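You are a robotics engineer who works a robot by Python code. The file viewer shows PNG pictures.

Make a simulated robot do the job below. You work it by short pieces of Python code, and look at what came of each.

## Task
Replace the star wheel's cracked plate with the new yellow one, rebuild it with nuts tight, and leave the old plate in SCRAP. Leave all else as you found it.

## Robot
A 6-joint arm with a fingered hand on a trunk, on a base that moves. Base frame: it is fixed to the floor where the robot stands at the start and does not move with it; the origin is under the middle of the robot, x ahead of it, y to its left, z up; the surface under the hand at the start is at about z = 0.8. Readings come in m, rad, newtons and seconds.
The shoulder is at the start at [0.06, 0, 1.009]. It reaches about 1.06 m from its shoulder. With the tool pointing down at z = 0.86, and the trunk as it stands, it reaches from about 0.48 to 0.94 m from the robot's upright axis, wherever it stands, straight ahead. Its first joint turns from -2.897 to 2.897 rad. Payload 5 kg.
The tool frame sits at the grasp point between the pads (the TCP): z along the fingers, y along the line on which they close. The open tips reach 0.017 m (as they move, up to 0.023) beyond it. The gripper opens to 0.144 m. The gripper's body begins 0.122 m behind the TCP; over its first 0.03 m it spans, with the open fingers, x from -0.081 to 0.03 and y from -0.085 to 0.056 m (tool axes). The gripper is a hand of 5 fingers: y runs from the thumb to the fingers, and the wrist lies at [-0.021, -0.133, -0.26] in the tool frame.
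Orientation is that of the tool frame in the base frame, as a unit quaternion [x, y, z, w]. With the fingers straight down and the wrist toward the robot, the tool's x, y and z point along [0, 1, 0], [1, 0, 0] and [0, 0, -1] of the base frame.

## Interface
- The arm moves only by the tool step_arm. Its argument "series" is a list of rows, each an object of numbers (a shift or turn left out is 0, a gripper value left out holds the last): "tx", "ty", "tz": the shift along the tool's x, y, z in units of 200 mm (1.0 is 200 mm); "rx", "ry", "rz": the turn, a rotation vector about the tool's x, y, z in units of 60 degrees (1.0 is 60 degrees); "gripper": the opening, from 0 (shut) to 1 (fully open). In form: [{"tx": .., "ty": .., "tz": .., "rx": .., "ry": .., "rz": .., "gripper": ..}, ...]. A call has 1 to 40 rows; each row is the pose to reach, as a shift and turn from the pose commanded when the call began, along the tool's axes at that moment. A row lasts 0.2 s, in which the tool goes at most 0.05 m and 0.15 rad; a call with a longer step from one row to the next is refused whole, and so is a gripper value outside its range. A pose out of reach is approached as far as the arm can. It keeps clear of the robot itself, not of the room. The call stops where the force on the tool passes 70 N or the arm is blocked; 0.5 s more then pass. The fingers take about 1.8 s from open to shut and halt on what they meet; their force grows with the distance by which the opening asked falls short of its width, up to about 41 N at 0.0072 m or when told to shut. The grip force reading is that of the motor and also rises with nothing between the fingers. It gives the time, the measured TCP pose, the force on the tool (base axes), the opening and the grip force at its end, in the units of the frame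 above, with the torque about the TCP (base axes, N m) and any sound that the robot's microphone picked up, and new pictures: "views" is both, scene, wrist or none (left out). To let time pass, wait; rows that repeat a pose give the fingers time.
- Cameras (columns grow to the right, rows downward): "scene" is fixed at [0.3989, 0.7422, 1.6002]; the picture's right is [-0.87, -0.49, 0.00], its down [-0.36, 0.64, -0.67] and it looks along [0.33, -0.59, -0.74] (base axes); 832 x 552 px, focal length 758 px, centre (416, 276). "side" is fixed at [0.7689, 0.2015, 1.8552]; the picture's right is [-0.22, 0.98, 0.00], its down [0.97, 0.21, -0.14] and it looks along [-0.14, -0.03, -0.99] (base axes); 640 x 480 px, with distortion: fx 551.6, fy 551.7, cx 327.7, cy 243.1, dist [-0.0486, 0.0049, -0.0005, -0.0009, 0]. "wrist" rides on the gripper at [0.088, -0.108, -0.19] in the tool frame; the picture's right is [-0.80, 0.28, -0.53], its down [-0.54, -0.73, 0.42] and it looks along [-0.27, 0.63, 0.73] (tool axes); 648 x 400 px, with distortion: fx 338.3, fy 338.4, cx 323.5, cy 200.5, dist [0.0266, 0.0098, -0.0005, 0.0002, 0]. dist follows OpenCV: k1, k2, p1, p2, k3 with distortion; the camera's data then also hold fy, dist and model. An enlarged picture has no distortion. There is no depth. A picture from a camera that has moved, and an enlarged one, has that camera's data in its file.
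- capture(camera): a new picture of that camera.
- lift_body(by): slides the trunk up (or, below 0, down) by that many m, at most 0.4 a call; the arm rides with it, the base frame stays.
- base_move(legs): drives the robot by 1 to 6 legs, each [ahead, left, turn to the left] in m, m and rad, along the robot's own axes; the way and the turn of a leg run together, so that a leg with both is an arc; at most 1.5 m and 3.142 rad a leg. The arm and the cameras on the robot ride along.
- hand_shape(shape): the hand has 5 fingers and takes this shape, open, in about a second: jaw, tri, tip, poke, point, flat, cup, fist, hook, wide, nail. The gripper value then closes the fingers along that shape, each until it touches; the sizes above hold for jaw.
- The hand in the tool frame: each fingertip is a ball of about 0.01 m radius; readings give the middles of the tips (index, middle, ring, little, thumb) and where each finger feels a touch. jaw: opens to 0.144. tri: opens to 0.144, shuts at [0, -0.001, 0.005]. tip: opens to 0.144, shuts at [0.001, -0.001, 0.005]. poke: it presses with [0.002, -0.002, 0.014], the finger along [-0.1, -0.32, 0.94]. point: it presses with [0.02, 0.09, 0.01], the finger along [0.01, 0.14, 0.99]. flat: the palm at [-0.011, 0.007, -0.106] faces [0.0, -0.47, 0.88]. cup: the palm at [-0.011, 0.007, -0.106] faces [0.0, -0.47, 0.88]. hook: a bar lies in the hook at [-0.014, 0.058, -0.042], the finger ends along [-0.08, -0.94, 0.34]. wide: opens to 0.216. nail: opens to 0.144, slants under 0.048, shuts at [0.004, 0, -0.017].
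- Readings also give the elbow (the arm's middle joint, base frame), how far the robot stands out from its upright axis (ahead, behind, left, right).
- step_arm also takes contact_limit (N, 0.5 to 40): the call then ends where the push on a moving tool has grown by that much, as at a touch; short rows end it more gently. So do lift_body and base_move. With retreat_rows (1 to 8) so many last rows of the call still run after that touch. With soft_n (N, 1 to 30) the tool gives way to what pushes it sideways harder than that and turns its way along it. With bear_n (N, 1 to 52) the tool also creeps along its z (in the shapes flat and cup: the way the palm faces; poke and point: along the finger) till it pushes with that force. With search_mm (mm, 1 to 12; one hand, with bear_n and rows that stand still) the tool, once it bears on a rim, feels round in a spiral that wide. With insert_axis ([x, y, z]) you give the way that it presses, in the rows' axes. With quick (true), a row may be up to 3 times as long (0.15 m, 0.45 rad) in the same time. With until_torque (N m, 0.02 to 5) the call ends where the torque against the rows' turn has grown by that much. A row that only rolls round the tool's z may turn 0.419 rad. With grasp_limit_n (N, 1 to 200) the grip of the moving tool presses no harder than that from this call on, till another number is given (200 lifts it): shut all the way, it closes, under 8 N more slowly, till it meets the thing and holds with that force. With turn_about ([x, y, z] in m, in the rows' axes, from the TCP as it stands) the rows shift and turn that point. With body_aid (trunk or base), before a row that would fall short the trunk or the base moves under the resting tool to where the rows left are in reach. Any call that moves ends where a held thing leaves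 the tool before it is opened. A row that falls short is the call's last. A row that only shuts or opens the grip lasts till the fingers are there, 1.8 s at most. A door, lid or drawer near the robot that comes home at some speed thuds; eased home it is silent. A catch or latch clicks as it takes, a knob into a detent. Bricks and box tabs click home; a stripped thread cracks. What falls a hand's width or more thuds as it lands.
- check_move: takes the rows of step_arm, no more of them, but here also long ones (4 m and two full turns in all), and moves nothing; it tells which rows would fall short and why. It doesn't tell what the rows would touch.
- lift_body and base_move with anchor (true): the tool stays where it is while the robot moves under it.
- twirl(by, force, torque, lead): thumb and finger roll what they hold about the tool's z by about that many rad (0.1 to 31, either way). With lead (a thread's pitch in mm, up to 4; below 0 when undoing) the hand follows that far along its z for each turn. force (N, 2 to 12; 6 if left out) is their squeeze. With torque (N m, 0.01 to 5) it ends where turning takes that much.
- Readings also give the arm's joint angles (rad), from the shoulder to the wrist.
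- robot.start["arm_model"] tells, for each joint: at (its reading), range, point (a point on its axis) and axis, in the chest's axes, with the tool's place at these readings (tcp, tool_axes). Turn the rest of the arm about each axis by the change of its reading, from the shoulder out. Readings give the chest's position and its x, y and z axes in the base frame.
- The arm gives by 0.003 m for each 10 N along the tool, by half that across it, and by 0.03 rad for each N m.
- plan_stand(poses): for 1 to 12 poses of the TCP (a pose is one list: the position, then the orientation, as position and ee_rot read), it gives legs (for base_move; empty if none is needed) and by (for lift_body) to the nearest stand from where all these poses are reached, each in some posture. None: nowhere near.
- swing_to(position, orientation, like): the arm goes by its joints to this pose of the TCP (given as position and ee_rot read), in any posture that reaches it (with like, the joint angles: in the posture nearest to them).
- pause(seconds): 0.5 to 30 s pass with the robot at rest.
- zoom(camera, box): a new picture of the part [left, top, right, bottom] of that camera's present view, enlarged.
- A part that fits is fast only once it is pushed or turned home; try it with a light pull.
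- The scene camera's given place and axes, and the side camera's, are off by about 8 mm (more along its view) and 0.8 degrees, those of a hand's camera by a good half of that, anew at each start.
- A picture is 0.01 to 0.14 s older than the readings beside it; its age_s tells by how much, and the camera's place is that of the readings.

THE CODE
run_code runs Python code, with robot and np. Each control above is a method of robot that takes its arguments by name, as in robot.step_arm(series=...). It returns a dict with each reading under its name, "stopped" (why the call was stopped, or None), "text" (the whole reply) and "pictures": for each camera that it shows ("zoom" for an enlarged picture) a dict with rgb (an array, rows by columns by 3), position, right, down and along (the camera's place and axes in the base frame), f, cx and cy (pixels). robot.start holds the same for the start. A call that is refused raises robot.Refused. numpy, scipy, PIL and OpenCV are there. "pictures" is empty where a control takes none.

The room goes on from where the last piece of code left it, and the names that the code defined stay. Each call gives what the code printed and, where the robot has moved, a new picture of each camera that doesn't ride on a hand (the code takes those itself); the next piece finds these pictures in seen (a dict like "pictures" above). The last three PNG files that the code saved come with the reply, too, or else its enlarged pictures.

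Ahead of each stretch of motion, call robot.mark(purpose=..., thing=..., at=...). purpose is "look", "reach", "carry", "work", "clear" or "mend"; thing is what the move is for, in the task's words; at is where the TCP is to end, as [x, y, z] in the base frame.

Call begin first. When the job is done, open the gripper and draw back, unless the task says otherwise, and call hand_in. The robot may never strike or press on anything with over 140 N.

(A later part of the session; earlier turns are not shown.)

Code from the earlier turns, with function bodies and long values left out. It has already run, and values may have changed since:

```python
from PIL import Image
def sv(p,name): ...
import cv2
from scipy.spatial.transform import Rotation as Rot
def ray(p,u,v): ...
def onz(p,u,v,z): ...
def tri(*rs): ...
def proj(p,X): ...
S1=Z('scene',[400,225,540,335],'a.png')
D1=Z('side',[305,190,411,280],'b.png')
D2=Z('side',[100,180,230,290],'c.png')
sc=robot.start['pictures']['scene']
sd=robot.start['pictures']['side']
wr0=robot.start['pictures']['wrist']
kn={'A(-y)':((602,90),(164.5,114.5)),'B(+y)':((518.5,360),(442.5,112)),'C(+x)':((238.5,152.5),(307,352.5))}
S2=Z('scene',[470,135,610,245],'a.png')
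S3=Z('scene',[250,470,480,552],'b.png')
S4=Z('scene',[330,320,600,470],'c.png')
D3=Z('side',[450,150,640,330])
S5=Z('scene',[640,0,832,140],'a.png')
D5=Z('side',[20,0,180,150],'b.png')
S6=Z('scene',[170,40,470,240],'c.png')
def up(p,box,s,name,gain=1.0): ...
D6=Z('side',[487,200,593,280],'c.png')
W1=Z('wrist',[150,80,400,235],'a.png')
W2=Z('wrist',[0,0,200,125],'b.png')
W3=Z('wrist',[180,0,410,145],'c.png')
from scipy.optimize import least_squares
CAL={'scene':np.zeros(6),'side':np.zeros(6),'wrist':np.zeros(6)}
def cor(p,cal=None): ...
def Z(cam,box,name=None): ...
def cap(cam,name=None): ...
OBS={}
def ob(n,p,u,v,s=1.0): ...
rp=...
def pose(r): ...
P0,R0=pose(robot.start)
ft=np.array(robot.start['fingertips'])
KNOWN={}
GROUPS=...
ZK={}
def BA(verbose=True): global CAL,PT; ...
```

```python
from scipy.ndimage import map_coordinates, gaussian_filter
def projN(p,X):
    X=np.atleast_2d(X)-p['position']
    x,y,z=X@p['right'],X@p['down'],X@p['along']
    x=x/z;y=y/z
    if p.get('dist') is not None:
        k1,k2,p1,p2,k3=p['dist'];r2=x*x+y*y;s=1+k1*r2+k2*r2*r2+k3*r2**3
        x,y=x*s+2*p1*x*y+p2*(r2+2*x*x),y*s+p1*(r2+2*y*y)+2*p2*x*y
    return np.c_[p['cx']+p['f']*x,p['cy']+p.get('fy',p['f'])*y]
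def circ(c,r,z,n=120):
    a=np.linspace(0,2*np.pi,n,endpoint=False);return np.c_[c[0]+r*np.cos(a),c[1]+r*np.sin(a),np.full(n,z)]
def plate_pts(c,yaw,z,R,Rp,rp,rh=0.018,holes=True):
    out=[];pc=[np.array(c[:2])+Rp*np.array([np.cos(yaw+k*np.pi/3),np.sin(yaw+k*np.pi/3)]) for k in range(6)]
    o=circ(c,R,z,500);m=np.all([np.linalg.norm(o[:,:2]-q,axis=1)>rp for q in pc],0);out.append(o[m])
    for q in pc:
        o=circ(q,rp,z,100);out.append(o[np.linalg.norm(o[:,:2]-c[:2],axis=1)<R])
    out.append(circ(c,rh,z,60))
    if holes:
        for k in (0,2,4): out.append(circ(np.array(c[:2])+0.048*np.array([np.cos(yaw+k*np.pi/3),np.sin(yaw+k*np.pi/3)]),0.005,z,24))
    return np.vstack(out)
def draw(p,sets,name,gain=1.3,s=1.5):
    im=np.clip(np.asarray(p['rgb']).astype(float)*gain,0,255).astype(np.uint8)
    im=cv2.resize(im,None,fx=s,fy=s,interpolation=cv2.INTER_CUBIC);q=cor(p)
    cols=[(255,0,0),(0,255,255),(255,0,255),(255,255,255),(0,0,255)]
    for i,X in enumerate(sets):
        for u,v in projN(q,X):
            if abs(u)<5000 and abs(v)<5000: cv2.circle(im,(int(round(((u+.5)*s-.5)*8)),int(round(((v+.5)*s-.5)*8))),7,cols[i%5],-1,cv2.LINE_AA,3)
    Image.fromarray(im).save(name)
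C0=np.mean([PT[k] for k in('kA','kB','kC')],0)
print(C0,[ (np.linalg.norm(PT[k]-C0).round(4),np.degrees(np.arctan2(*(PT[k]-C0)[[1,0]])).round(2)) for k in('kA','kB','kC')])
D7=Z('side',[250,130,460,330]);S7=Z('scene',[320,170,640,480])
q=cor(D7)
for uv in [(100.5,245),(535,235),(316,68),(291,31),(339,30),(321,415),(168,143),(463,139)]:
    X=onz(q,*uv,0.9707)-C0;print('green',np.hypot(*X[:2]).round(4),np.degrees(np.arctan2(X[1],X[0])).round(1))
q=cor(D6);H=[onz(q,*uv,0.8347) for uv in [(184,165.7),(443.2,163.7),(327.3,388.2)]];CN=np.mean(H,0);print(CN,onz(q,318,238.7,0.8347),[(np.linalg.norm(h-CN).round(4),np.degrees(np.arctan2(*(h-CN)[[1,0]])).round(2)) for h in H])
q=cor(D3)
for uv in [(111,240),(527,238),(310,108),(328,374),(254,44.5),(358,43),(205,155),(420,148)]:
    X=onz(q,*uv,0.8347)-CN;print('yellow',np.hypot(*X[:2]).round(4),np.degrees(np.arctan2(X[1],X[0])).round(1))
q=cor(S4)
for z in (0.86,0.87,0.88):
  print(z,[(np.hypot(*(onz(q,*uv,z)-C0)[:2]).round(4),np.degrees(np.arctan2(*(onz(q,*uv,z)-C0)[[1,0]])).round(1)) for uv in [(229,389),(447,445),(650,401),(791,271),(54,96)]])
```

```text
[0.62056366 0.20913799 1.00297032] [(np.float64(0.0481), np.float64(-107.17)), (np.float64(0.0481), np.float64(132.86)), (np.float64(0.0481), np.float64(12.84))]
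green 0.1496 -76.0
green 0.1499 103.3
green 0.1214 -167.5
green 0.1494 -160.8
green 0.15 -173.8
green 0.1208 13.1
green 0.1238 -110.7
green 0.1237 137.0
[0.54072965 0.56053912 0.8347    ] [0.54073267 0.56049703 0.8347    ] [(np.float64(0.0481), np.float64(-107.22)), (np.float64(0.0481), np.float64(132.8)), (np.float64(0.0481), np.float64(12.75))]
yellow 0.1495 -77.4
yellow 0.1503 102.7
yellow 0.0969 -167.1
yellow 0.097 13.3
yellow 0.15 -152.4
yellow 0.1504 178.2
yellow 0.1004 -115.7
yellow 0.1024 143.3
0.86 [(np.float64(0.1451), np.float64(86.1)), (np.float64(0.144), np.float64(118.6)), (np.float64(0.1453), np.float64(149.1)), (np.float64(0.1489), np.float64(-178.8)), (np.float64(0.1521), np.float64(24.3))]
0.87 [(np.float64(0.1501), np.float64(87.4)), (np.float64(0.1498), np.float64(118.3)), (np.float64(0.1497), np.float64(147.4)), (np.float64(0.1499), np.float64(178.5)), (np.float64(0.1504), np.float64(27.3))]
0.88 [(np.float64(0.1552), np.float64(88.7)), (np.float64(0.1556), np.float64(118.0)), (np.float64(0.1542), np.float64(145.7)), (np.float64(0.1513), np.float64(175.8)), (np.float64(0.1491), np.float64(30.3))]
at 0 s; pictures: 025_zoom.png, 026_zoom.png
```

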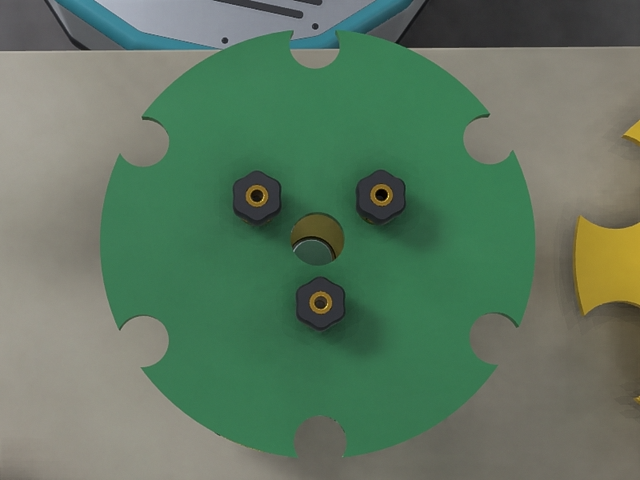

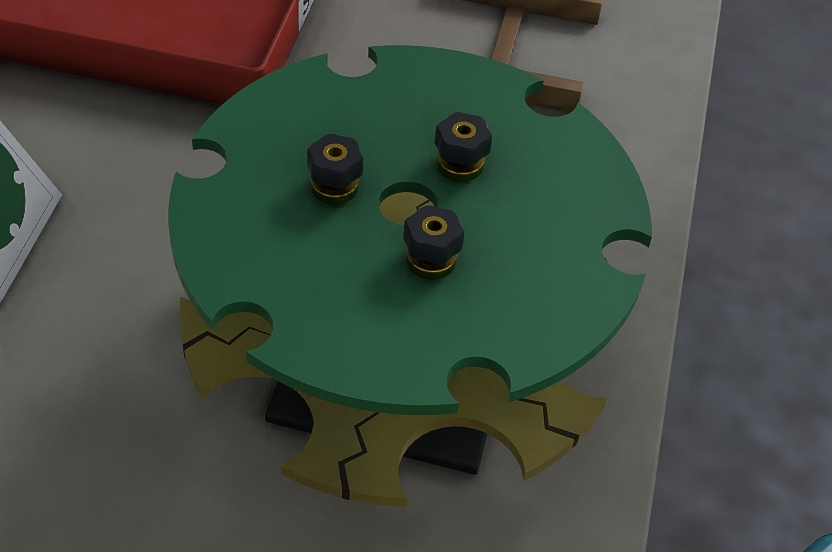

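```python
YAW0=np.radians(12.84)
U=np.array([np.cos(YAW0),np.sin(YAW0),0]);V=np.array([-np.sin(YAW0),np.cos(YAW0),0]);UP=np.array([0,0,1.])
def uv(u,v,z): return u*U+v*V+z*UP
def touv(X): return np.array([X@U,X@V,X[2]]).round(4)
def Rd(yaw_deg):
    a=np.radians(yaw_deg);y=np.array([np.cos(a),np.sin(a),0]);z=-UP
    return np.c_[np.cross(y,z),y,z]
LAST=dict(robot.start);LOG=[]
def upd(r,show=True):
    global LAST
    LAST=r;LOG.append({k:v for k,v in r.items() if k!='pictures'})
    for k,p in r.get('pictures',{}).items(): p['cam']=k
    if show: print(r['text'])
    return r
def brief(r=None):
    r=r or LAST;P,R=pose(r)
    print('t',r['clock'],'P',P.round(4),'yaw %.1f'%np.degrees(np.arctan2(R[1,1],R[0,1])),'zax',R[:,2].round(3),'F',r['ft_force'],'T',r['wrist_torque'],'op',r['opening'],'gf',r['grip_force'],'stop',r['stopped'])
def row(P0,R0,P,R,g=None):
    t=R0.T@(P-P0)/0.2;w=Rot.from_matrix(R0.T@R).as_rotvec()/np.radians(60)
    d=dict(tx=float(t[0]),ty=float(t[1]),tz=float(t[2]),rx=float(w[0]),ry=float(w[1]),rz=float(w[2]))
    if g is not None: d['gripper']=float(np.clip(g,0,1))
    return d
def chk(P,R):
    P0,R0=pose(LAST);return robot.check_move(series=[row(P0,R0,np.array(P),R)])['text']
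robot.mark(purpose='reach',thing='first nut',at=[float(x) for x in PT['kA']-[0,0,0.009]])
r=upd(robot.hand_shape(shape='tip'))
for n,P,R in [('knobA',PT['kA'],Rd(-17.16)),('knobB',PT['kB'],Rd(-17.16)),('knobA43',PT['kA'],Rd(42.84)),('park',uv(.505,-.11,.815),Rd(-17.16)),('park2',uv(.505,-.3,.805),Rd(-17.16)),('tray',uv(.99,-.425,.815),Rd(12.84)),('tray2',uv(.90,-.37,.815),Rd(-47.16)),('tray3',uv(.937,-.41,.815),Rd(-17.16))]:
    print(n,P.round(3),chk(P,R))
```

```text
clock: 0.9
position: [0.4737, -0.214, 1.0204]
ee_rot: [0.708, 0.706, -0.002, 0.001]
ft_force: [-0.5, -0.3, 0.4]
wrist_torque: [-0.02, 0.01, 0.03]
opening: 0.1399
grip_force: 0.0
shape: tip
fingertips: [[0.0012, 0.0752, 0.0059], [-0.0127, -0.0049, -0.0601], [-0.0373, -0.0097, -0.0752], [-0.052, -0.0126, -0.0799], [0.0004, -0.0833, 0.003]]
joint angles: [0.695, -0.22, 0.0, 2.084, 0.291, 0.969, -1.234]
elbow: [0.0308, 0.0244, 1.365]
trunk travel left (down, up): [-0.418, 0.172]
robot x, y, heading: [-0.0038, 0.0039, 0.002]
stands out: [0.564, 0.319, 0.319, 0.319]
chest position: [0.0003, 0.0006, 1.0086]
chest axes: [[1.0, 0.0, -0.0003], [0.0, 1.0, 0.0001], [0.0003, -0.0001, 1.0]]
knobA [0.606 0.163 1.003] every row is in reach
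fingertips at the last pose, as now bent (base frame): [[0.679, 0.143, 0.999], [0.597, 0.153, 1.065], [0.585, 0.132, 1.081], [0.578, 0.118, 1.086], [0.526, 0.189, 1.002]]
knobB [0.588 0.244 1.003] every row is in reach
fingertips at the last pose, as now bent (base frame): [[0.66, 0.225, 0.999], [0.578, 0.235, 1.065], [0.567, 0.213, 1.081], [0.559, 0.2, 1.086], [0.508, 0.27, 1.002]]
knobA43 [0.606 0.163 1.003] every row is in reach
fingertips at the last pose, as now bent (base frame): [[0.661, 0.217, 0.999], [0.611, 0.151, 1.065], [0.624, 0.13, 1.081], [0.632, 0.117, 1.086], [0.545, 0.108, 1.002]]
park [0.517 0.005 0.815] every row is in reach
fingertips at the last pose, as now bent (base frame): [[0.59, -0.014, 0.81], [0.508, -0.004, 0.876], [0.496, -0.026, 0.892], [0.489, -0.039, 0.897], [0.438, 0.031, 0.813]]
park2 [ 0.559 -0.18   0.805] every row is in reach
fingertips at the last pose, as now bent (base frame): [[0.633, -0.199, 0.799], [0.551, -0.189, 0.865], [0.539, -0.211, 0.881], [0.532, -0.224, 0.886], [0.48, -0.154, 0.802]]
tray [ 1.06  -0.194  0.815] would fall short: row 1 (row 1: the arm is stretched; short by 0.162 m and 0.052 rad; no clear posture reaches the last pose from here; it does with the base 0.3 m ahead and 0.0 to the left; with body_aid the robot looks for a place from which the rows are in reach)
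fingertips at the last pose, as now bent (base frame): [[1.134, -0.173, 0.81], [1.058, -0.205, 0.876], [1.059, -0.23, 0.892], [1.059, -0.245, 0.897], [0.979, -0.21, 0.813]]
tray2 [ 0.96  -0.161  0.815] would fall short: row 1 (row 1: the arm is stretched; short by 0.033 m and 0.052 rad; no clear posture reaches the last pose from here; it does with the base 0.1 m ahead and 0.0 to the left; it does with the tool turned by [-0.017, -0.524, 0.0] rad about the base axes; with body_aid the robot looks for a place from which the rows are in reach)
fingertips at the last pose, as now bent (base frame): [[1.013, -0.213, 0.81], [0.947, -0.163, 0.876], [0.926, -0.176, 0.892], [0.913, -0.184, 0.897], [0.904, -0.097, 0.813]]
tray3 [ 1.005 -0.192  0.815] would fall short: row 1 (row 1: the arm is stretched; short by 0.075 m and 0.035 rad; no clear posture reaches the last pose from here; it does with the base 0.2 m ahead and 0.0 to the left; with body_aid the robot looks for a place from which the rows are in reach)
fingertips at the last pose, as now bent (base frame): [[1.078, -0.21, 0.81], [0.997, -0.199, 0.876], [0.985, -0.221, 0.892], [0.978, -0.235, 0.897], [0.926, -0.164, 0.813]]
at 1 s; pictures: scene, side
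```

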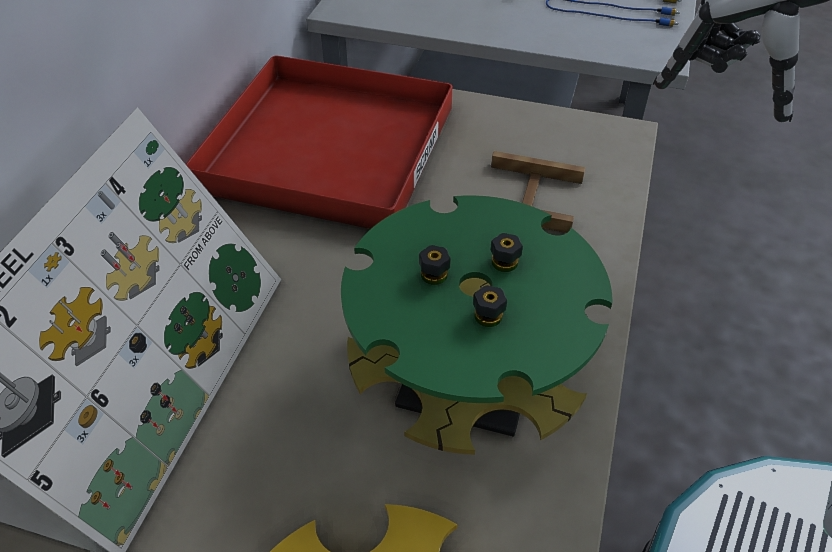

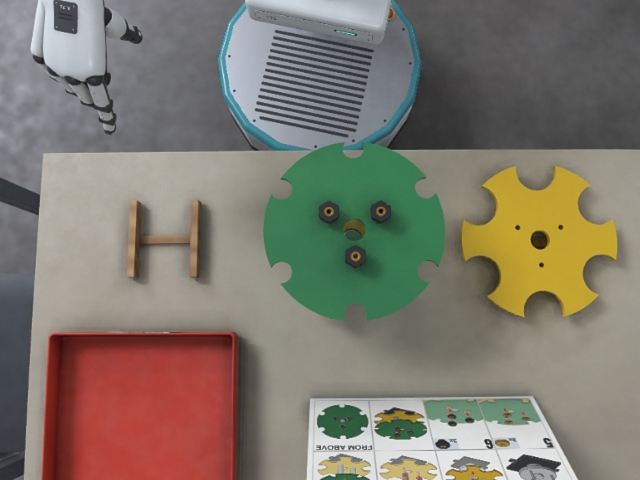

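```python
from scipy.spatial.transform import Slerp
def plan(wps,R1=None,g1=None,g0=None,vmax=0.04,acc=0.014,blend=0.03,rspan=(0,1),gspan=(0,1),vend=None,hold=0,start=None):
    P0,R0=start or pose(LAST)
    pts=[P0]+[np.array(w,float) for w in wps]
    dense=[pts[0]]
    for i in range(1,len(pts)-1):
        a,b,c=pts[i-1],pts[i],pts[i+1]
        la,lc=np.linalg.norm(b-a),np.linalg.norm(c-b)
        bl=blend[i-1] if isinstance(blend,(list,tuple)) else blend
        da=min(bl,la*(0.98 if i==1 else .5));dc=min(bl,lc*(0.98 if i==len(pts)-2 else .5))
        p,q=b+(a-b)/la*da,b+(c-b)/lc*dc
        for t in np.linspace(0,1,15): dense.append((1-t)**2*p+2*t*(1-t)*b+t*t*q)
    dense.append(pts[-1]);dense=np.array(dense)
    s=np.r_[0,np.cumsum(np.linalg.norm(np.diff(dense,axis=0),axis=1))];L=max(s[-1],1e-6)
    R1=R0 if R1 is None else R1
    w=Rot.from_matrix(R0.T@R1).as_rotvec();ang=np.linalg.norm(w)
    sm=lambda x:(lambda y:y*y*(3-2*y))(np.clip(x,0,1))
    k=1.0
    while True:
        ss=np.linspace(0,L,2000);v=np.minimum(vmax*k,np.sqrt(2*acc*k*k*np.minimum(ss,L-ss))+1e-3*k)
        if vend: v=np.minimum(v,np.sqrt(vend[1]**2+2*acc*np.maximum(0,L-vend[0]-ss)))
        tt=np.r_[0,np.cumsum(np.diff(ss)/((v[1:]+v[:-1])/2))];n=max(1,int(np.ceil(tt[-1])))
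        si=np.interp(np.arange(1,n+1)/n*tt[-1],tt,ss)
        fr=sm((si/L-rspan[0])/(rspan[1]-rspan[0]))
        if np.max(np.diff(np.r_[0,fr]))*ang<0.14: break
        k*=0.9
    rows=[]
    if g1 is not None and g0 is None: g0=GCMD
    for x,f in zip(si,fr):
        P=np.array([np.interp(x,s,dense[:,j]) for j in range(3)])
        g=None if g1 is None else g0+(g1-g0)*float(np.clip((x/L-gspan[0])/(gspan[1]-gspan[0]),0,1))
        rows.append(row(P0,R0,P,R0@Rot.from_rotvec(w*f).as_matrix(),g))
    return rows+[dict(rows[-1]) for _ in range(hold)]
GCMD=1.0
def step(rows,show=False,**kw):
    global GCMD
    r=upd(robot.step_arm(series=rows,**kw),show)
    for q in rows:
        if 'gripper' in q: GCMD=q['gripper']
    if not show: brief(r)
    return r
PK=('R1','g1','g0','vmax','acc','blend','rspan','gspan','vend','hold')
def go(wps,**kw):
    rows=plan(wps,**{k:v for k,v in kw.items() if k in PK})
    return step(rows,**{k:v for k,v in kw.items() if k not in PK})
def mark(p,t,at): robot.mark(purpose=p,thing=t,at=[round(float(x),4) for x in at])
RK=Rd(-17.16)
A=PT['kA'].copy()
r=go([np.r_[0.52,-0.08,1.06],np.r_[A[:2],1.06],np.r_[A[:2],1.03]],R1=RK,g1=0.40,blend=[0.08,0.025],rspan=(0,.85),gspan=(0,.8),views='wrist',show=True)
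WA=r['pictures']['wrist'];sv(WA,'a.png')
SA=Z('scene',[440,150,580,300],'b.png');DA=Z('side',[270,150,390,260],'c.png')
```

```text
clock: 4.1
position: [0.6051, 0.1647, 1.0321]
ee_rot: [0.803, 0.596, 0.002, -0.002]
ft_force: [0.1, -0.7, 0.3]
wrist_torque: [0.04, -0.07, -0.06]
opening: 0.058
grip_force: 0.1
shape: tip
fingertips: [[-0.0005, 0.0384, 0.0045], [-0.0128, -0.0047, -0.0679], [-0.0353, -0.0103, -0.0782], [-0.0514, -0.0118, -0.0862], [-0.0003, -0.0403, 0.0033]]
joint angles: [-0.417, 0.01, 0.0, 1.826, -0.81, 1.007, 0.712]
elbow: [0.0995, 0.0163, 1.3595]
joints allow a turn about the tool's z of: [1.745, -2.443]
trunk travel left (down, up): [-0.418, 0.172]
robot x, y, heading: [-0.0038, 0.0039, 0.002]
stands out: [0.679, 0.319, 0.319, 0.319]
chest position: [0.0009, 0.0009, 1.0086]
chest axes: [[1.0, 0.0001, -0.0007], [-0.0001, 1.0, -0.0008], [0.0007, 0.0008, 1.0]]
at 4 s; pictures: scene, side, a.png, b.png, c.png
```

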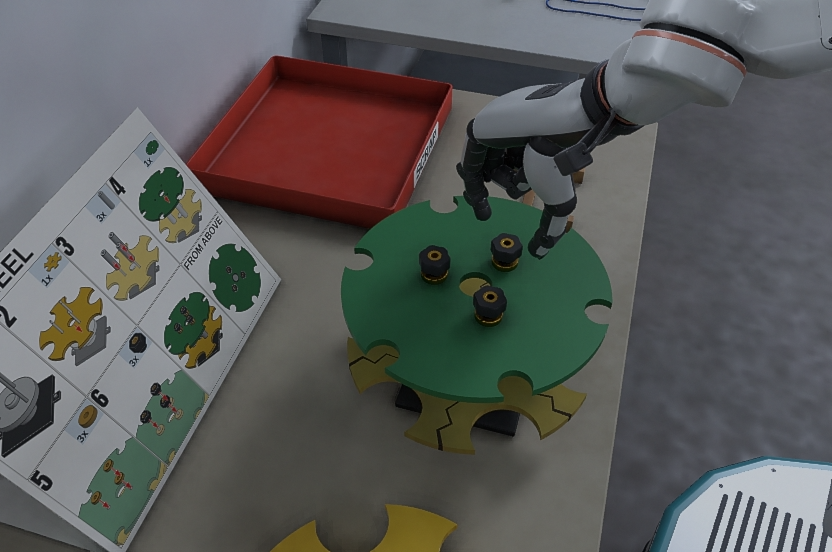

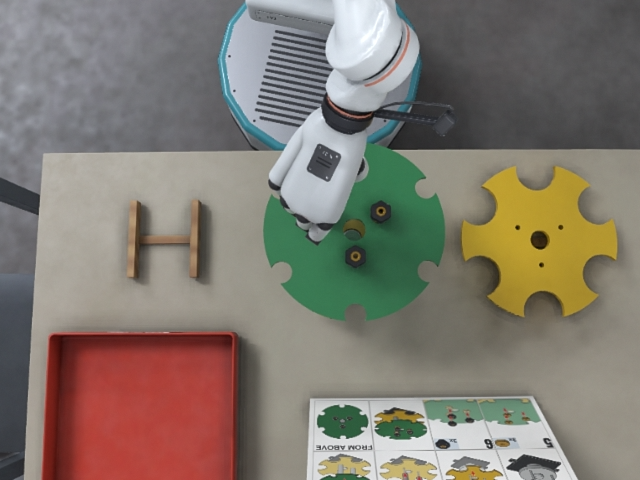

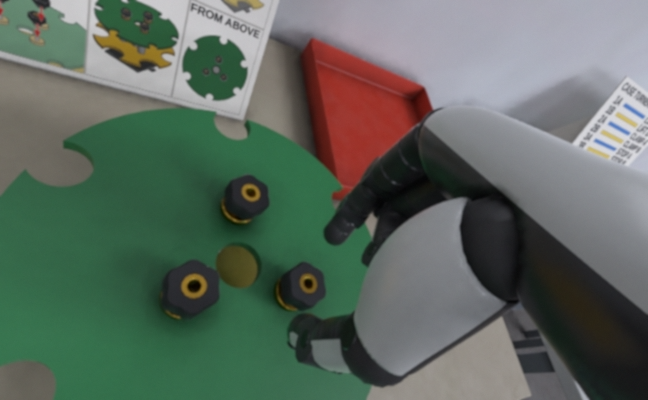

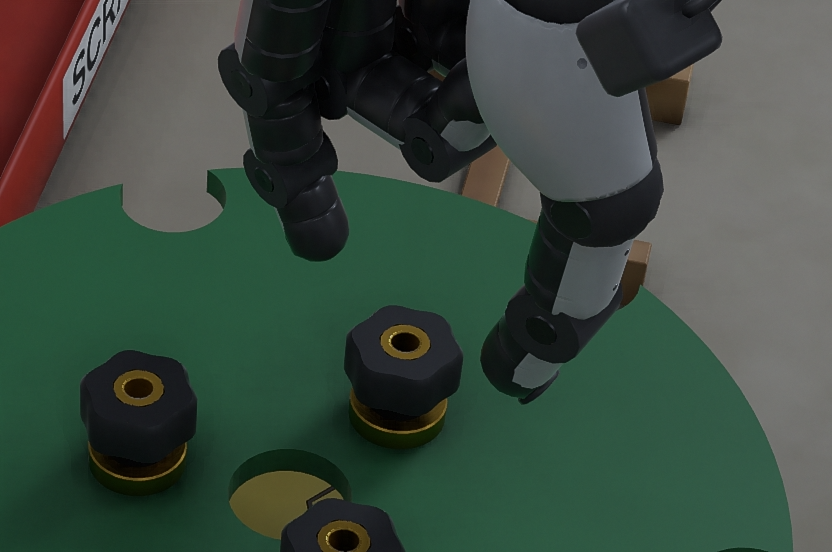

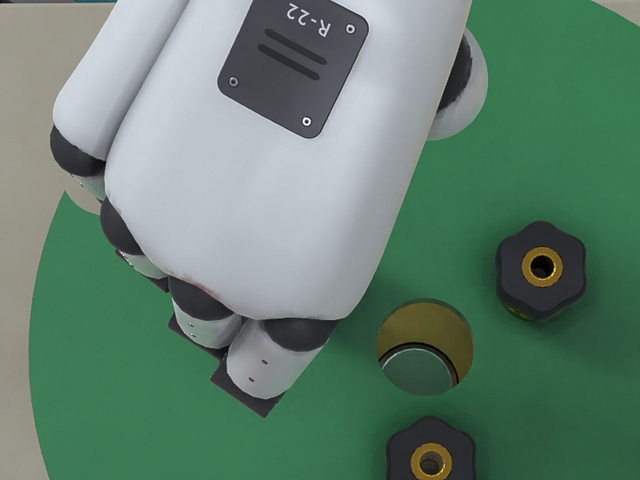

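```python
WA1=Z('wrist',[150,165,410,365],'a.png')
WA2=Z('wrist',[20,20,340,200],'b.png')
P,R=pose(LAST);ft=np.array(LAST['fingertips'])
tips=P+ft@R.T
for k in('kA','kB','kC','gh'): print(k,proj(cor(WA1),PT[k]).round(1))
print('tips',projN(cor(WA1),tips[[0,4]]).round(1),projN(cor(SA),tips[[0,4]]).round(1))
def blob(p,u,v,rad=30,kind='brass'):
    im=np.asarray(p['rgb']).astype(float);h,w=im.shape[:2]
    yy,xx=np.mgrid[:h,:w];m=(xx-u)**2+(yy-v)**2<rad**2
    s=im[...,0]-im[...,2]
    thr=0.5*np.percentile(s[m],95)
    mm=((s>thr)&m).astype(np.uint8)
    cs,_=cv2.findContours(mm,cv2.RETR_EXTERNAL,cv2.CHAIN_APPROX_NONE);c=max(cs,key=cv2.contourArea)
    e=cv2.fitEllipse(c);return np.array(e[0]),np.round(e[1],1)
for k in('kA','kB','kC'):
    print(k,blob(WA1,*proj(cor(WA1),PT[k]),36),blob(S1,*proj(cor(S1),PT[k]),45),blob(D1,*proj(cor(D1),PT[k]),35))
```

```text
kA [378.5 235.3]
kB [149.5 241.2]
kC [262.2  53.5]
gh [240.3 197.5]
tips [[438.3 135.1]
 [375.6 331.3]] [[319.9 223.6]
 [520.1 353.4]]
kA (array([379.41836548, 236.04454041]), array([32.4, 39.1])) (array([601.71429443,  89.70039368]), array([45.8, 66.6])) (array([164.27629089, 114.33994293]), array([47.9, 48.5]))
kB (array([151.88139343, 240.6191864 ]), array([46.8, 49. ])) (array([517.91497803, 359.83023071]), array([52.6, 70.8])) (array([442.07839966, 112.25063324]), array([47.6, 48.7]))
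kC (array([264.27764893,  54.51922607]), array([30.9, 38.1])) (array([238.06123352, 152.38288879]), array([47.7, 67.1])) (array([306.50390625, 352.38900757]), array([48.9, 49.4]))
at 4 s; pictures: a.png, b.png
```

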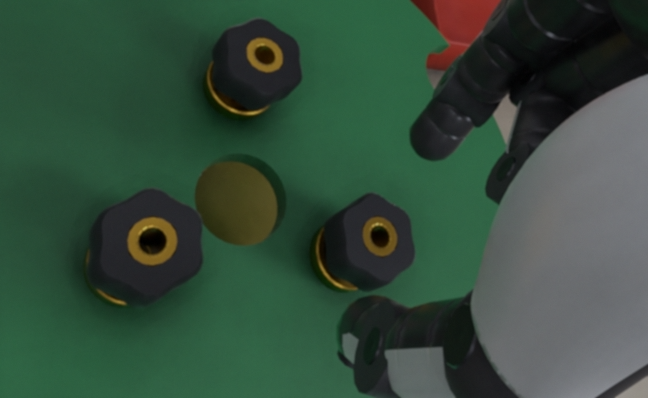

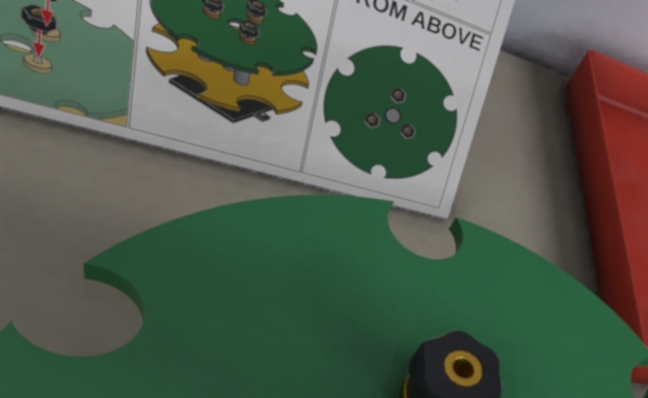

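```python
for p in (wr0,W1,W2,W3): p['pid']=0
for p in (WA,WA1,WA2): p['pid']=1
KP={'i0':0,'th0':0,'m0':0,'rg0':0,'i1':1,'th1':1}
KNOWN['i1']=tips[0];KNOWN['th1']=tips[4]
for k in('kA','kB','kC'):
    OBS[k]=[]
    ob(k,WA1,*blob(WA1,*proj(cor(WA1),PT[k]),36)[0],.8);ob(k,S1,*blob(S1,*proj(cor(S1),PT[k]),45)[0],.8);ob(k,D1,*blob(D1,*proj(cor(D1),PT[k]),35)[0],.8)
ob('gh',WA1,240.5,199,1.5)
ob('s0',WA2,448.5,218,2)
ob('t1',WA2,591,53,3)
ob('i1',WA1,435,136,3);ob('i1',SA,317,231,3);ob('th1',SA,513,362,4)
def BA(verbose=True):
    global CAL,PT,OFF
    names=[n for n in OBS if n not in KNOWN]
    npz=1+max([p.get('pid',0) for o in OBS.values() for p,*_ in o]+list(KP.values()))
    x0=[]
    for n in names: x0+=list(tri(*[ray(cor(p),u,v) for p,u,v,s in OBS[n]])[0])
    x0=np.r_[CAL['scene'],CAL['side'],CAL['wrist'],np.zeros(6*npz),x0];n0=18+6*npz
    sig=np.r_[.005,.005,.009,[.009]*3,.005,.005,.009,[.009]*3,.003,.003,.005,[.005]*3,([.0007]*3+[.002]*3)*npz]
    def f(x,det=False):
        cal={'scene':x[:6],'side':x[6:12],'wrist':x[12:18]};off=x[18:n0].reshape(-1,6)
        pts=dict(zip(names,x[n0:].reshape(-1,3)));pts.update({k:v+off[KP[k],:3] for k,v in KNOWN.items()})
        cache={};r=[];d={}
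        for n,os_ in OBS.items():
            for p,u,v,s in os_:
                if id(p) not in cache:
                    q=cor(p,cal)
                    if 'pid' in p:
                        o=off[p['pid']];M=Rot.from_rotvec(o[3:]).as_matrix();tcp=q['position']+0.22*q['along']
                        q['position']=tcp+M@(q['position']-tcp)+o[:3]
                        for a in('right','down','along'): q[a]=M@q[a]
                    cache[id(p)]=q
                e=(proj(cache[id(p)],pts[n])-[u,v])/s; r+=list(e); d.setdefault(n,[]).append(e.round(1))
        for g in GROUPS:
            z=np.array([pts[n][2] for n in g]);r+=list((z-z.mean())/.0003)
        for n,(z,s) in ZK.items(): r.append((pts[n][2]-z)/s)
        r+=list(x[:n0]/sig)
        return (pts,d) if det else np.array(r)
    s=least_squares(f,x0,loss='soft_l1',f_scale=2,x_scale=0.001)
    x=s.x;CAL={'scene':x[:6],'side':x[6:12],'wrist':x[12:18]};OFF=x[18:n0].reshape(-1,6)
    PT,d=f(x,True)
    cov=np.linalg.inv(s.jac.T@s.jac);sd_=np.sqrt(np.diag(cov))
    print('cost',s.cost);[print(k,v.round(4)) for k,v in CAL.items()];print(OFF.round(4))
    for i,n in enumerate(names):
        if verbose is True or n in verbose: print(n,PT[n].round(4),sd_[n0+3*i:n0+3+3*i].round(4),[list(map(float,e)) for e in d[n]])
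    for n in KNOWN: print(n,[list(map(float,e)) for e in d.get(n,[])])
BA(['kA','kB','kC','gh','tc','r1','r4','r8','y0','y1','y2','t0','t1','s0'])
```

```text
cost 245.06994204454867
scene [ 0.0059 -0.003   0.006   0.0091 -0.0026  0.0016]
side [-0.0027  0.0031 -0.0113 -0.001  -0.0026  0.0009]
wrist [-0.0007 -0.0012 -0.0062  0.0045 -0.0013 -0.0009]
[[-0.      0.0001  0.0001  0.001  -0.0006  0.0003]
 [ 0.      0.0001 -0.0002 -0.0007  0.0006  0.0002]]
kA [0.6059 0.1624 1.0042] [0.0009 0.0012 0.0015] [[0.3, -0.3], [-0.0, 0.3], [-0.1, -0.2]]
kB [0.5876 0.2433 1.0042] [0.001  0.0013 0.0015] [[-0.0, 0.6], [-0.3, -0.2], [0.1, 0.1]]
kC [0.6669 0.2188 1.0041] [0.0011 0.0013 0.0015] [[-0.2, -0.4], [0.4, -0.0], [0.0, 0.3]]
gh [0.6202 0.2081 0.9717] [0.001  0.0013 0.0016] [[-0.1, 0.5], [0.0, -0.3], [0.6, -0.6]]
tc [ 0.5731 -0.435   0.8031] [0.002  0.0029 0.002 ] [[0.1, -0.7], [0.5, 0.0]]
r1 [ 0.629  -0.2132  0.8274] [0.0012 0.0016 0.0017] [[-0.3, 0.5], [0.0, -0.3], [0.6, 0.2]]
r4 [ 0.6287 -0.2133  0.8031] [0.0012 0.0016 0.0019] [[-0.2, -0.1], [-0.3, 0.0], [-0.7, 0.3]]
r8 [ 0.7508 -0.0757  0.8274] [0.0014 0.0015 0.0017] [[0.0, -0.0], [0.0, 0.0]]
y0 [0.6114 0.4267 0.8364] [0.0015 0.0019 0.0024] [[0.3, -0.1], [0.5, 0.6]]
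y1 [0.6664 0.4781 0.8364] [0.0017 0.0021 0.0025] [[-0.1, -0.1], [0.0, -0.2]]
y2 [0.5334 0.4092 0.8364] [0.0015 0.0019 0.0025] [[-0.1, 0.2], [-0.4, -0.1]]
t0 [ 0.9109 -0.2951  0.8516] [0.0025 0.0027 0.0024] [[-0.0, 0.1], [0.2, 0.5], [-0.0, 0.6]]
t1 [0.8352 0.0363 0.8516] [0.0022 0.0021 0.0024] [[-1.2, 0.3], [-1.2, 0.8], [-1.3, -0.7], [17.9, 98.3]]
s0 [0.9237 0.1954 0.8039] [0.0025 0.0021 0.0034] [[0.6, -0.5], [-0.3, 0.6], [-1.1, 0.1]]
i0 [[-0.5, 0.1], [-0.6, 0.5], [0.2, 0.7]]
th0 [[0.9, -0.5], [-0.5, -0.0]]
m0 [[-1.2, 0.5]]
rg0 [[-1.1, -0.2]]
i1 [[0.2, -0.2], [-0.1, -1.0]]
th1 [[1.0, -1.0]]
at 4 s; pictures: none, as the robot has not moved
```

```python
OBS['t1']=OBS['t1'][:3]
BA(['kA','kB','kC','tc'])
A=PT['kA'].copy();ZG=A[2]-0.0045
mark('reach','first nut',np.r_[A[:2],ZG])
r=go([np.r_[A[:2],ZG]],R1=RK,g1=0.33,vmax=0.02,acc=0.008)
r=step([dict(gripper=0.0)],grasp_limit_n=8,show=True,views='wrist')
Z('wrist',[220,180,420,350],'a.png')
SB=Z('scene',[440,190,580,290],'b.png')
```

```text
cost 18.43719986632142
scene [ 0.0051 -0.0029  0.0075  0.0094 -0.0015  0.0016]
side [-0.0019  0.0037 -0.0101 -0.0001 -0.0034  0.0014]
wrist [-0.0004 -0.0008 -0.0058  0.0057 -0.0025 -0.0007]
[[-0.0001  0.      0.0001  0.0007 -0.0006 -0.0001]
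 [ 0.      0.0001 -0.0002 -0.0002  0.0003  0.0008]]
kA [0.6059 0.1625 1.0045] [0.0009 0.0012 0.0014] [[0.4, -0.0], [-0.1, 0.3], [-0.0, -0.1]]
kB [0.5877 0.2432 1.0044] [0.001  0.0013 0.0015] [[-0.2, 0.4], [-0.1, -0.2], [-0.0, 0.1]]
kC [0.6668 0.2187 1.0044] [0.0011 0.0013 0.0015] [[0.0, -0.3], [0.3, -0.0], [0.1, 0.2]]
tc [ 0.5727 -0.4346  0.8037] [0.002  0.0029 0.0019] [[0.1, -0.7], [0.5, 0.0]]
i0 [[-0.5, 0.1], [-0.6, 0.5], [0.1, 0.7]]
th0 [[1.0, -0.4], [-0.6, 0.0]]
m0 [[-1.1, 0.5]]
rg0 [[-1.1, -0.2]]
i1 [[0.2, -0.2], [-0.2, -0.9]]
th1 [[1.0, -0.9]]
t 6.0 P [0.607  0.1628 1.001 ] yaw -17.2 zax [ 0.005 -0.004 -1.   ] F [-0.5, -0.5, 0.6] T [-0.01, 0.03, -0.01] op 0.0491 gf 0.0 stop None
clock: 7.5
position: [0.6073, 0.1627, 1.0006]
ee_rot: [0.805, 0.594, 0.0, 0.004]
ft_force: [0.5, 0.0, -0.4]
mean force: [0.32, -0.12, 0.14]
wrist_torque: [-0.02, 0.01, 0.01]
opening: 0.033
grip_force: 8.0
shape: tip
fingertips: [[-0.0006, 0.0257, 0.0057], [-0.0118, -0.0047, -0.0737], [-0.0351, -0.0098, -0.0849], [-0.0505, -0.0114, -0.0933], [0.0004, -0.0272, 0.004]]
touch: [[0.0005, 0.0181, 0.006], -, -, -, [0.0004, -0.018, 0.0037]]
joint angles: [-0.415, 0.031, 0.0, 1.88, -0.836, 0.937, 0.791]
elbow: [0.1059, 0.0199, 1.3605]
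joints allow a turn about the tool's z of: [1.92, -2.618]
trunk travel left (down, up): [-0.418, 0.172]
robot x, y, heading: [-0.0038, 0.0039, 0.002]
stands out: [0.672, 0.319, 0.319, 0.319]
chest position: [0.0011, 0.0009, 1.0086]
chest axes: [[1.0, 0.0, -0.0008], [0.0, 1.0, -0.0008], [0.0008, 0.0008, 1.0]]
at 8 s; pictures: scene, side, a.png, b.png
```

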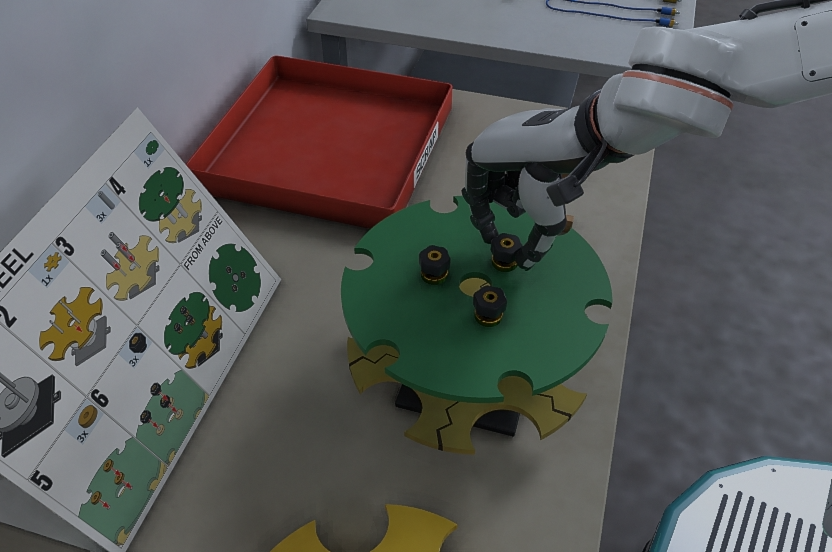

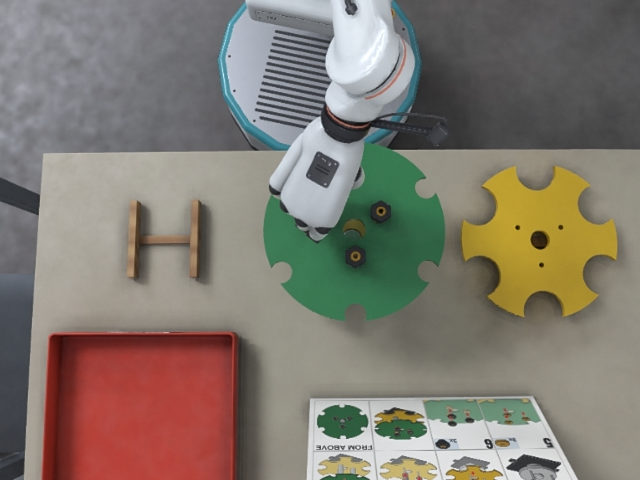

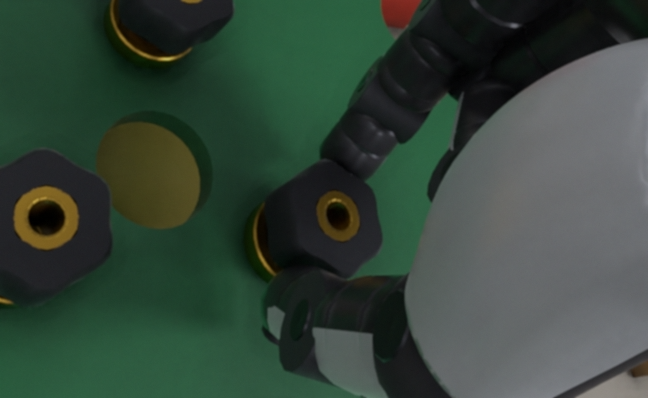

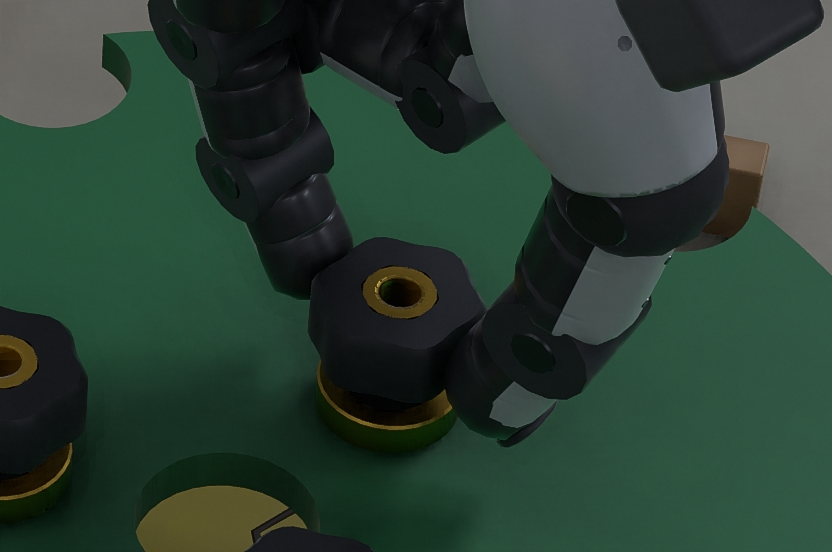

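```python
print({k:LAST[k] for k in LAST if k not in('text','pictures')})
STUD={'A':pose(LAST)[0].copy()}
mark('work','first nut',pose(LAST)[0]+[0,0,0.01])
r=upd(robot.twirl(by=-6.283,force=10,lead=-1.25))
SB2=Z('scene',[440,190,580,290],'b.png')
print(blob(SB,400,292,50),blob(SB2,400,287,52))
```

```text
{'stopped': None, 'clock': 7.5, 'position': [0.6073, 0.1627, 1.0006], 'ee_rot': [0.805, 0.594, 0.0, 0.004], 'ft_force': [0.5, 0.0, -0.4], 'mean force': [0.32, -0.12, 0.14], 'wrist_torque': [-0.02, 0.01, 0.01], 'opening': 0.033, 'grip_force': 8.0, 'shape': 'tip', 'fingertips': [[-0.0006, 0.0257, 0.0057], [-0.0118, -0.0047, -0.0737], [-0.0351, -0.0098, -0.0849], [-0.0505, -0.0114, -0.0933], [0.0004, -0.0272, 0.004]], 'touch': [[0.0005, 0.0181, 0.006], None, None, None, [0.0004, -0.018, 0.0037]], 'joint angles': [-0.415, 0.031, 0.0, 1.88, -0.836, 0.937, 0.791], 'elbow': [0.1059, 0.0199, 1.3605], "joints allow a turn about the tool's z of": [1.92, -2.618], 'trunk travel left (down, up)': [-0.418, 0.172], 'robot x, y, heading': [-0.0038, 0.0039, 0.002], 'stands out': [0.672, 0.319, 0.319, 0.319], 'chest position': [0.0011, 0.0009, 1.0086], 'chest axes': [[1.0, 0.0, -0.0008], [0.0, 1.0, -0.0008], [0.0008, 0.0008, 1.0]]}
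clock: 52.0
position: [0.6095, 0.1633, 1.0024]
ee_rot: [0.804, 0.595, -0.006, 0.006]
ft_force: [0.2, -0.3, -1.0]
mean force: [0.52, 0.48, -0.26]
wrist_torque: [0.01, -0.01, 0.0]
opening: 0.0464
grip_force: 0.1
shape: tip
fingertips: [[0.0001, 0.0332, 0.0054], [-0.0119, -0.006, -0.0679], [-0.0356, -0.0099, -0.0774], [-0.0519, -0.0109, -0.088], [0.0008, -0.033, 0.0037]]
joint angles: [-0.421, 0.04, 0.0, 1.864, -0.845, 0.955, 0.778]
elbow: [0.1088, 0.0229, 1.3616]
trunk travel left (down, up): [-0.418, 0.172]
robot x, y, heading: [-0.0038, 0.0039, 0.002]
stands out: [0.679, 0.319, 0.319, 0.319]
chest position: [0.001, 0.0009, 1.0086]
chest axes: [[1.0, 0.0, -0.0008], [0.0, 1.0, -0.0008], [0.0008, 0.0008, 1.0]]
fingers rolled: -6.283
strokes: 4
(array([399.60379028, 291.86230469]), array([50.3, 73.3])) (array([400.07339478, 287.86444092]), array([50.3, 73.1]))
at 52 s; pictures: scene, side, b.png
```

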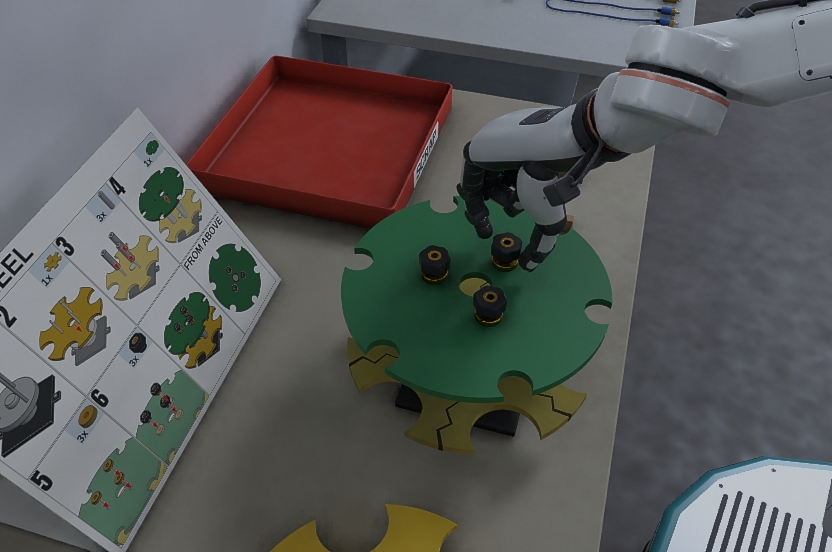

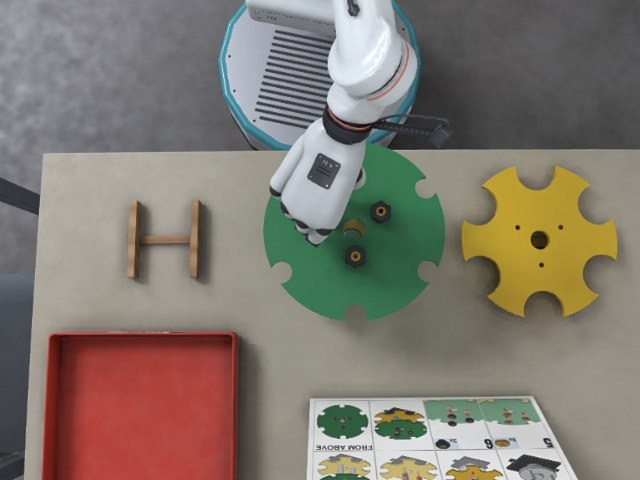

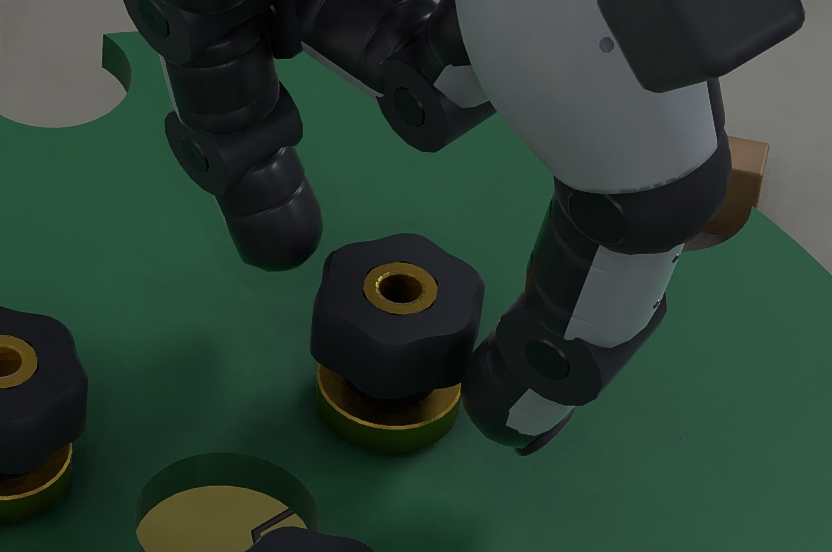

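```python
import time
t0=time.time()
r=upd(robot.twirl(by=-31,force=8,lead=-1.25))
print(time.time()-t0)
SB3=Z('scene',[440,190,580,290],'b.png')
```

```text
clock: 118.6
position: [0.6063, 0.1645, 1.006]
ee_rot: [-0.198, 0.98, -0.002, 0.007]
ft_force: [-0.1, -0.7, -0.3]
mean force: [0.0, -0.07, 0.33]
wrist_torque: [0.01, 0.0, 0.0]
opening: 0.039
grip_force: 0.1
shape: tip
fingertips: [[0.0007, 0.03, 0.0064], [-0.0122, -0.0064, -0.0672], [-0.0352, -0.0096, -0.0794], [-0.0519, -0.0109, -0.088], [-0.0001, -0.031, 0.0039]]
joint angles: [-0.079, 0.503, 0.0, 1.239, -0.035, 1.965, -2.581]
elbow: [0.2647, 0.0164, 1.298]
trunk travel left (down, up): [-0.418, 0.172]
robot x, y, heading: [-0.0038, 0.0039, 0.002]
stands out: [0.744, 0.319, 0.319, 0.319]
chest position: [0.001, 0.0015, 1.0086]
chest axes: [[1.0, 0.0, -0.0013], [0.0, 1.0, -0.0007], [0.0013, 0.0007, 1.0]]
fingers rolled: -11.694
strokes: 5
56.843151807785034
at 119 s; pictures: scene, side, b.png
```

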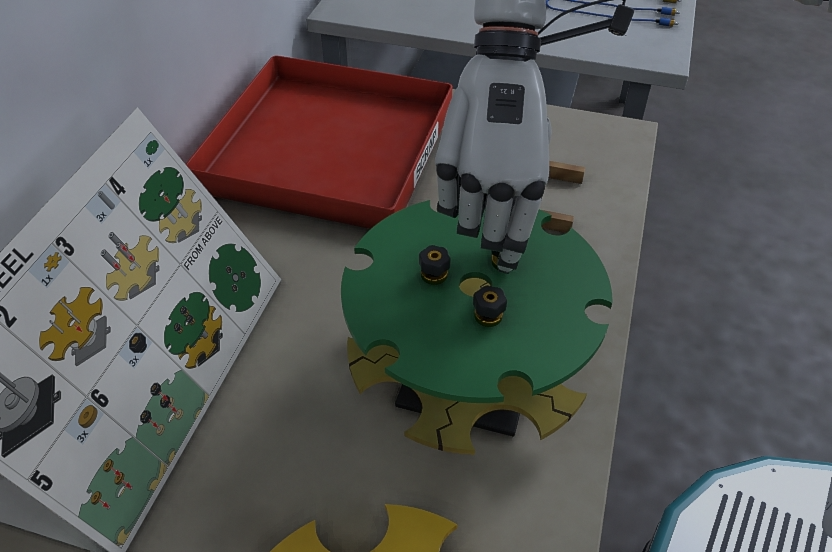

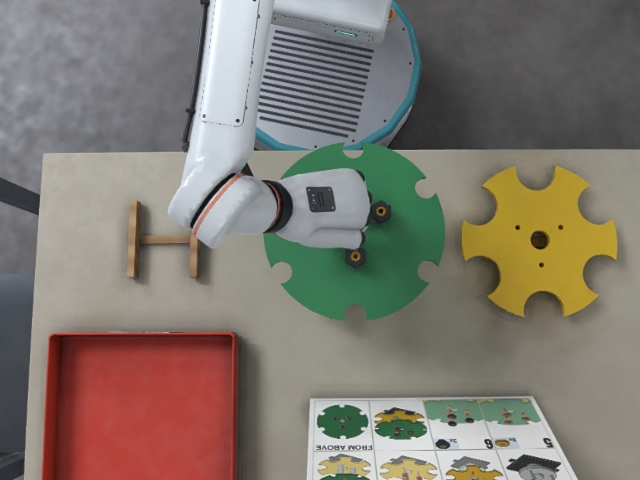

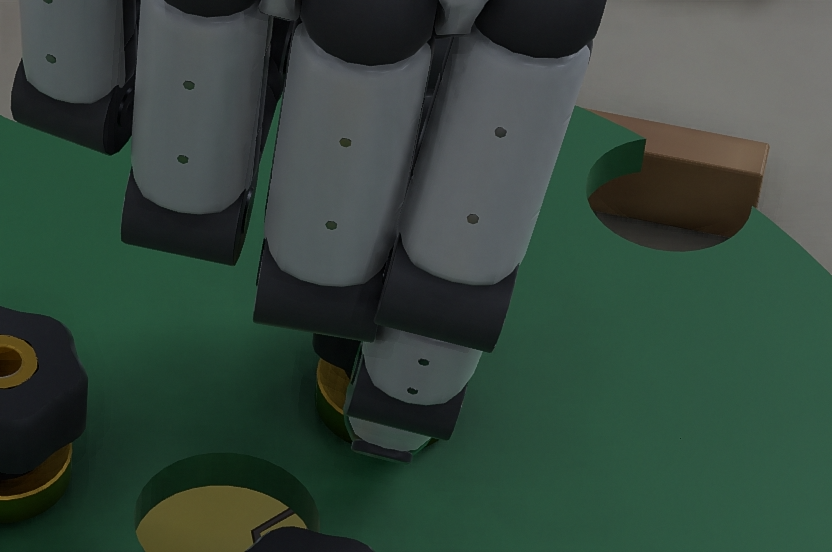

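```python
print(r['stopped'],[k for k in r])
WB=Z('wrist',[220,180,420,350],'a.png')
q=cor(WB);print(proj(q,PT['kA']))
```

```text
None ['stopped', 'text', 'clock', 'position', 'ee_rot', 'ft_force', 'mean force', 'wrist_torque', 'opening', 'grip_force', 'shape', 'fingertips', 'joint angles', 'elbow', 'trunk travel left (down, up)', 'robot x, y, heading', 'stands out', 'chest position', 'chest axes', 'fingers rolled', 'strokes', 'pictures']
[327.68341213 215.00413993]
at 119 s; pictures: a.png
```

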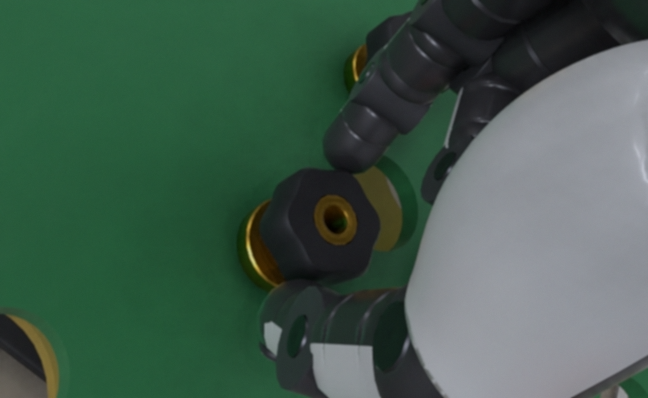

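```python
tot=6.283+11.694
r=upd(robot.twirl(by=-31,force=8,lead=-1.25));tot+=-r['fingers rolled'];print(tot)
WB=Z('wrist',[220,180,420,350],'a.png')
```

```text
clock: 175.8
position: [0.6062, 0.1634, 1.0153]
ee_rot: [-0.2, 0.98, 0.004, 0.01]
ft_force: [0.4, 0.7, -0.7]
wrist_torque: [0.01, 0.01, -0.03]
opening: 0.0263
grip_force: 8.2
shape: tip
fingertips: [[0.0008, 0.0233, 0.0065], [-0.0122, -0.0028, -0.0825], [-0.0363, -0.0062, -0.0931], [-0.0523, -0.0086, -0.0995], [0.0005, -0.0241, 0.0044]]
touch: [[0.0007, 0.0157, 0.0065], -, -, -, [-0.0002, -0.0153, 0.0037]]
joint angles: [-0.072, 0.496, 0.0, 1.229, -0.037, 1.988, -2.595]
elbow: [0.2621, 0.0144, 1.2997]
trunk travel left (down, up): [-0.418, 0.172]
robot x, y, heading: [-0.0038, 0.0039, 0.002]
stands out: [0.743, 0.319, 0.319, 0.319]
chest position: [0.0011, 0.0015, 1.0086]
chest axes: [[1.0, 0.0, -0.0013], [0.0, 1.0, -0.0007], [0.0013, 0.0007, 1.0]]
fingers rolled: -9.425
strokes: 4
stopped: it has come off its thread and is still held
27.402
at 176 s; pictures: scene, side, a.png
```

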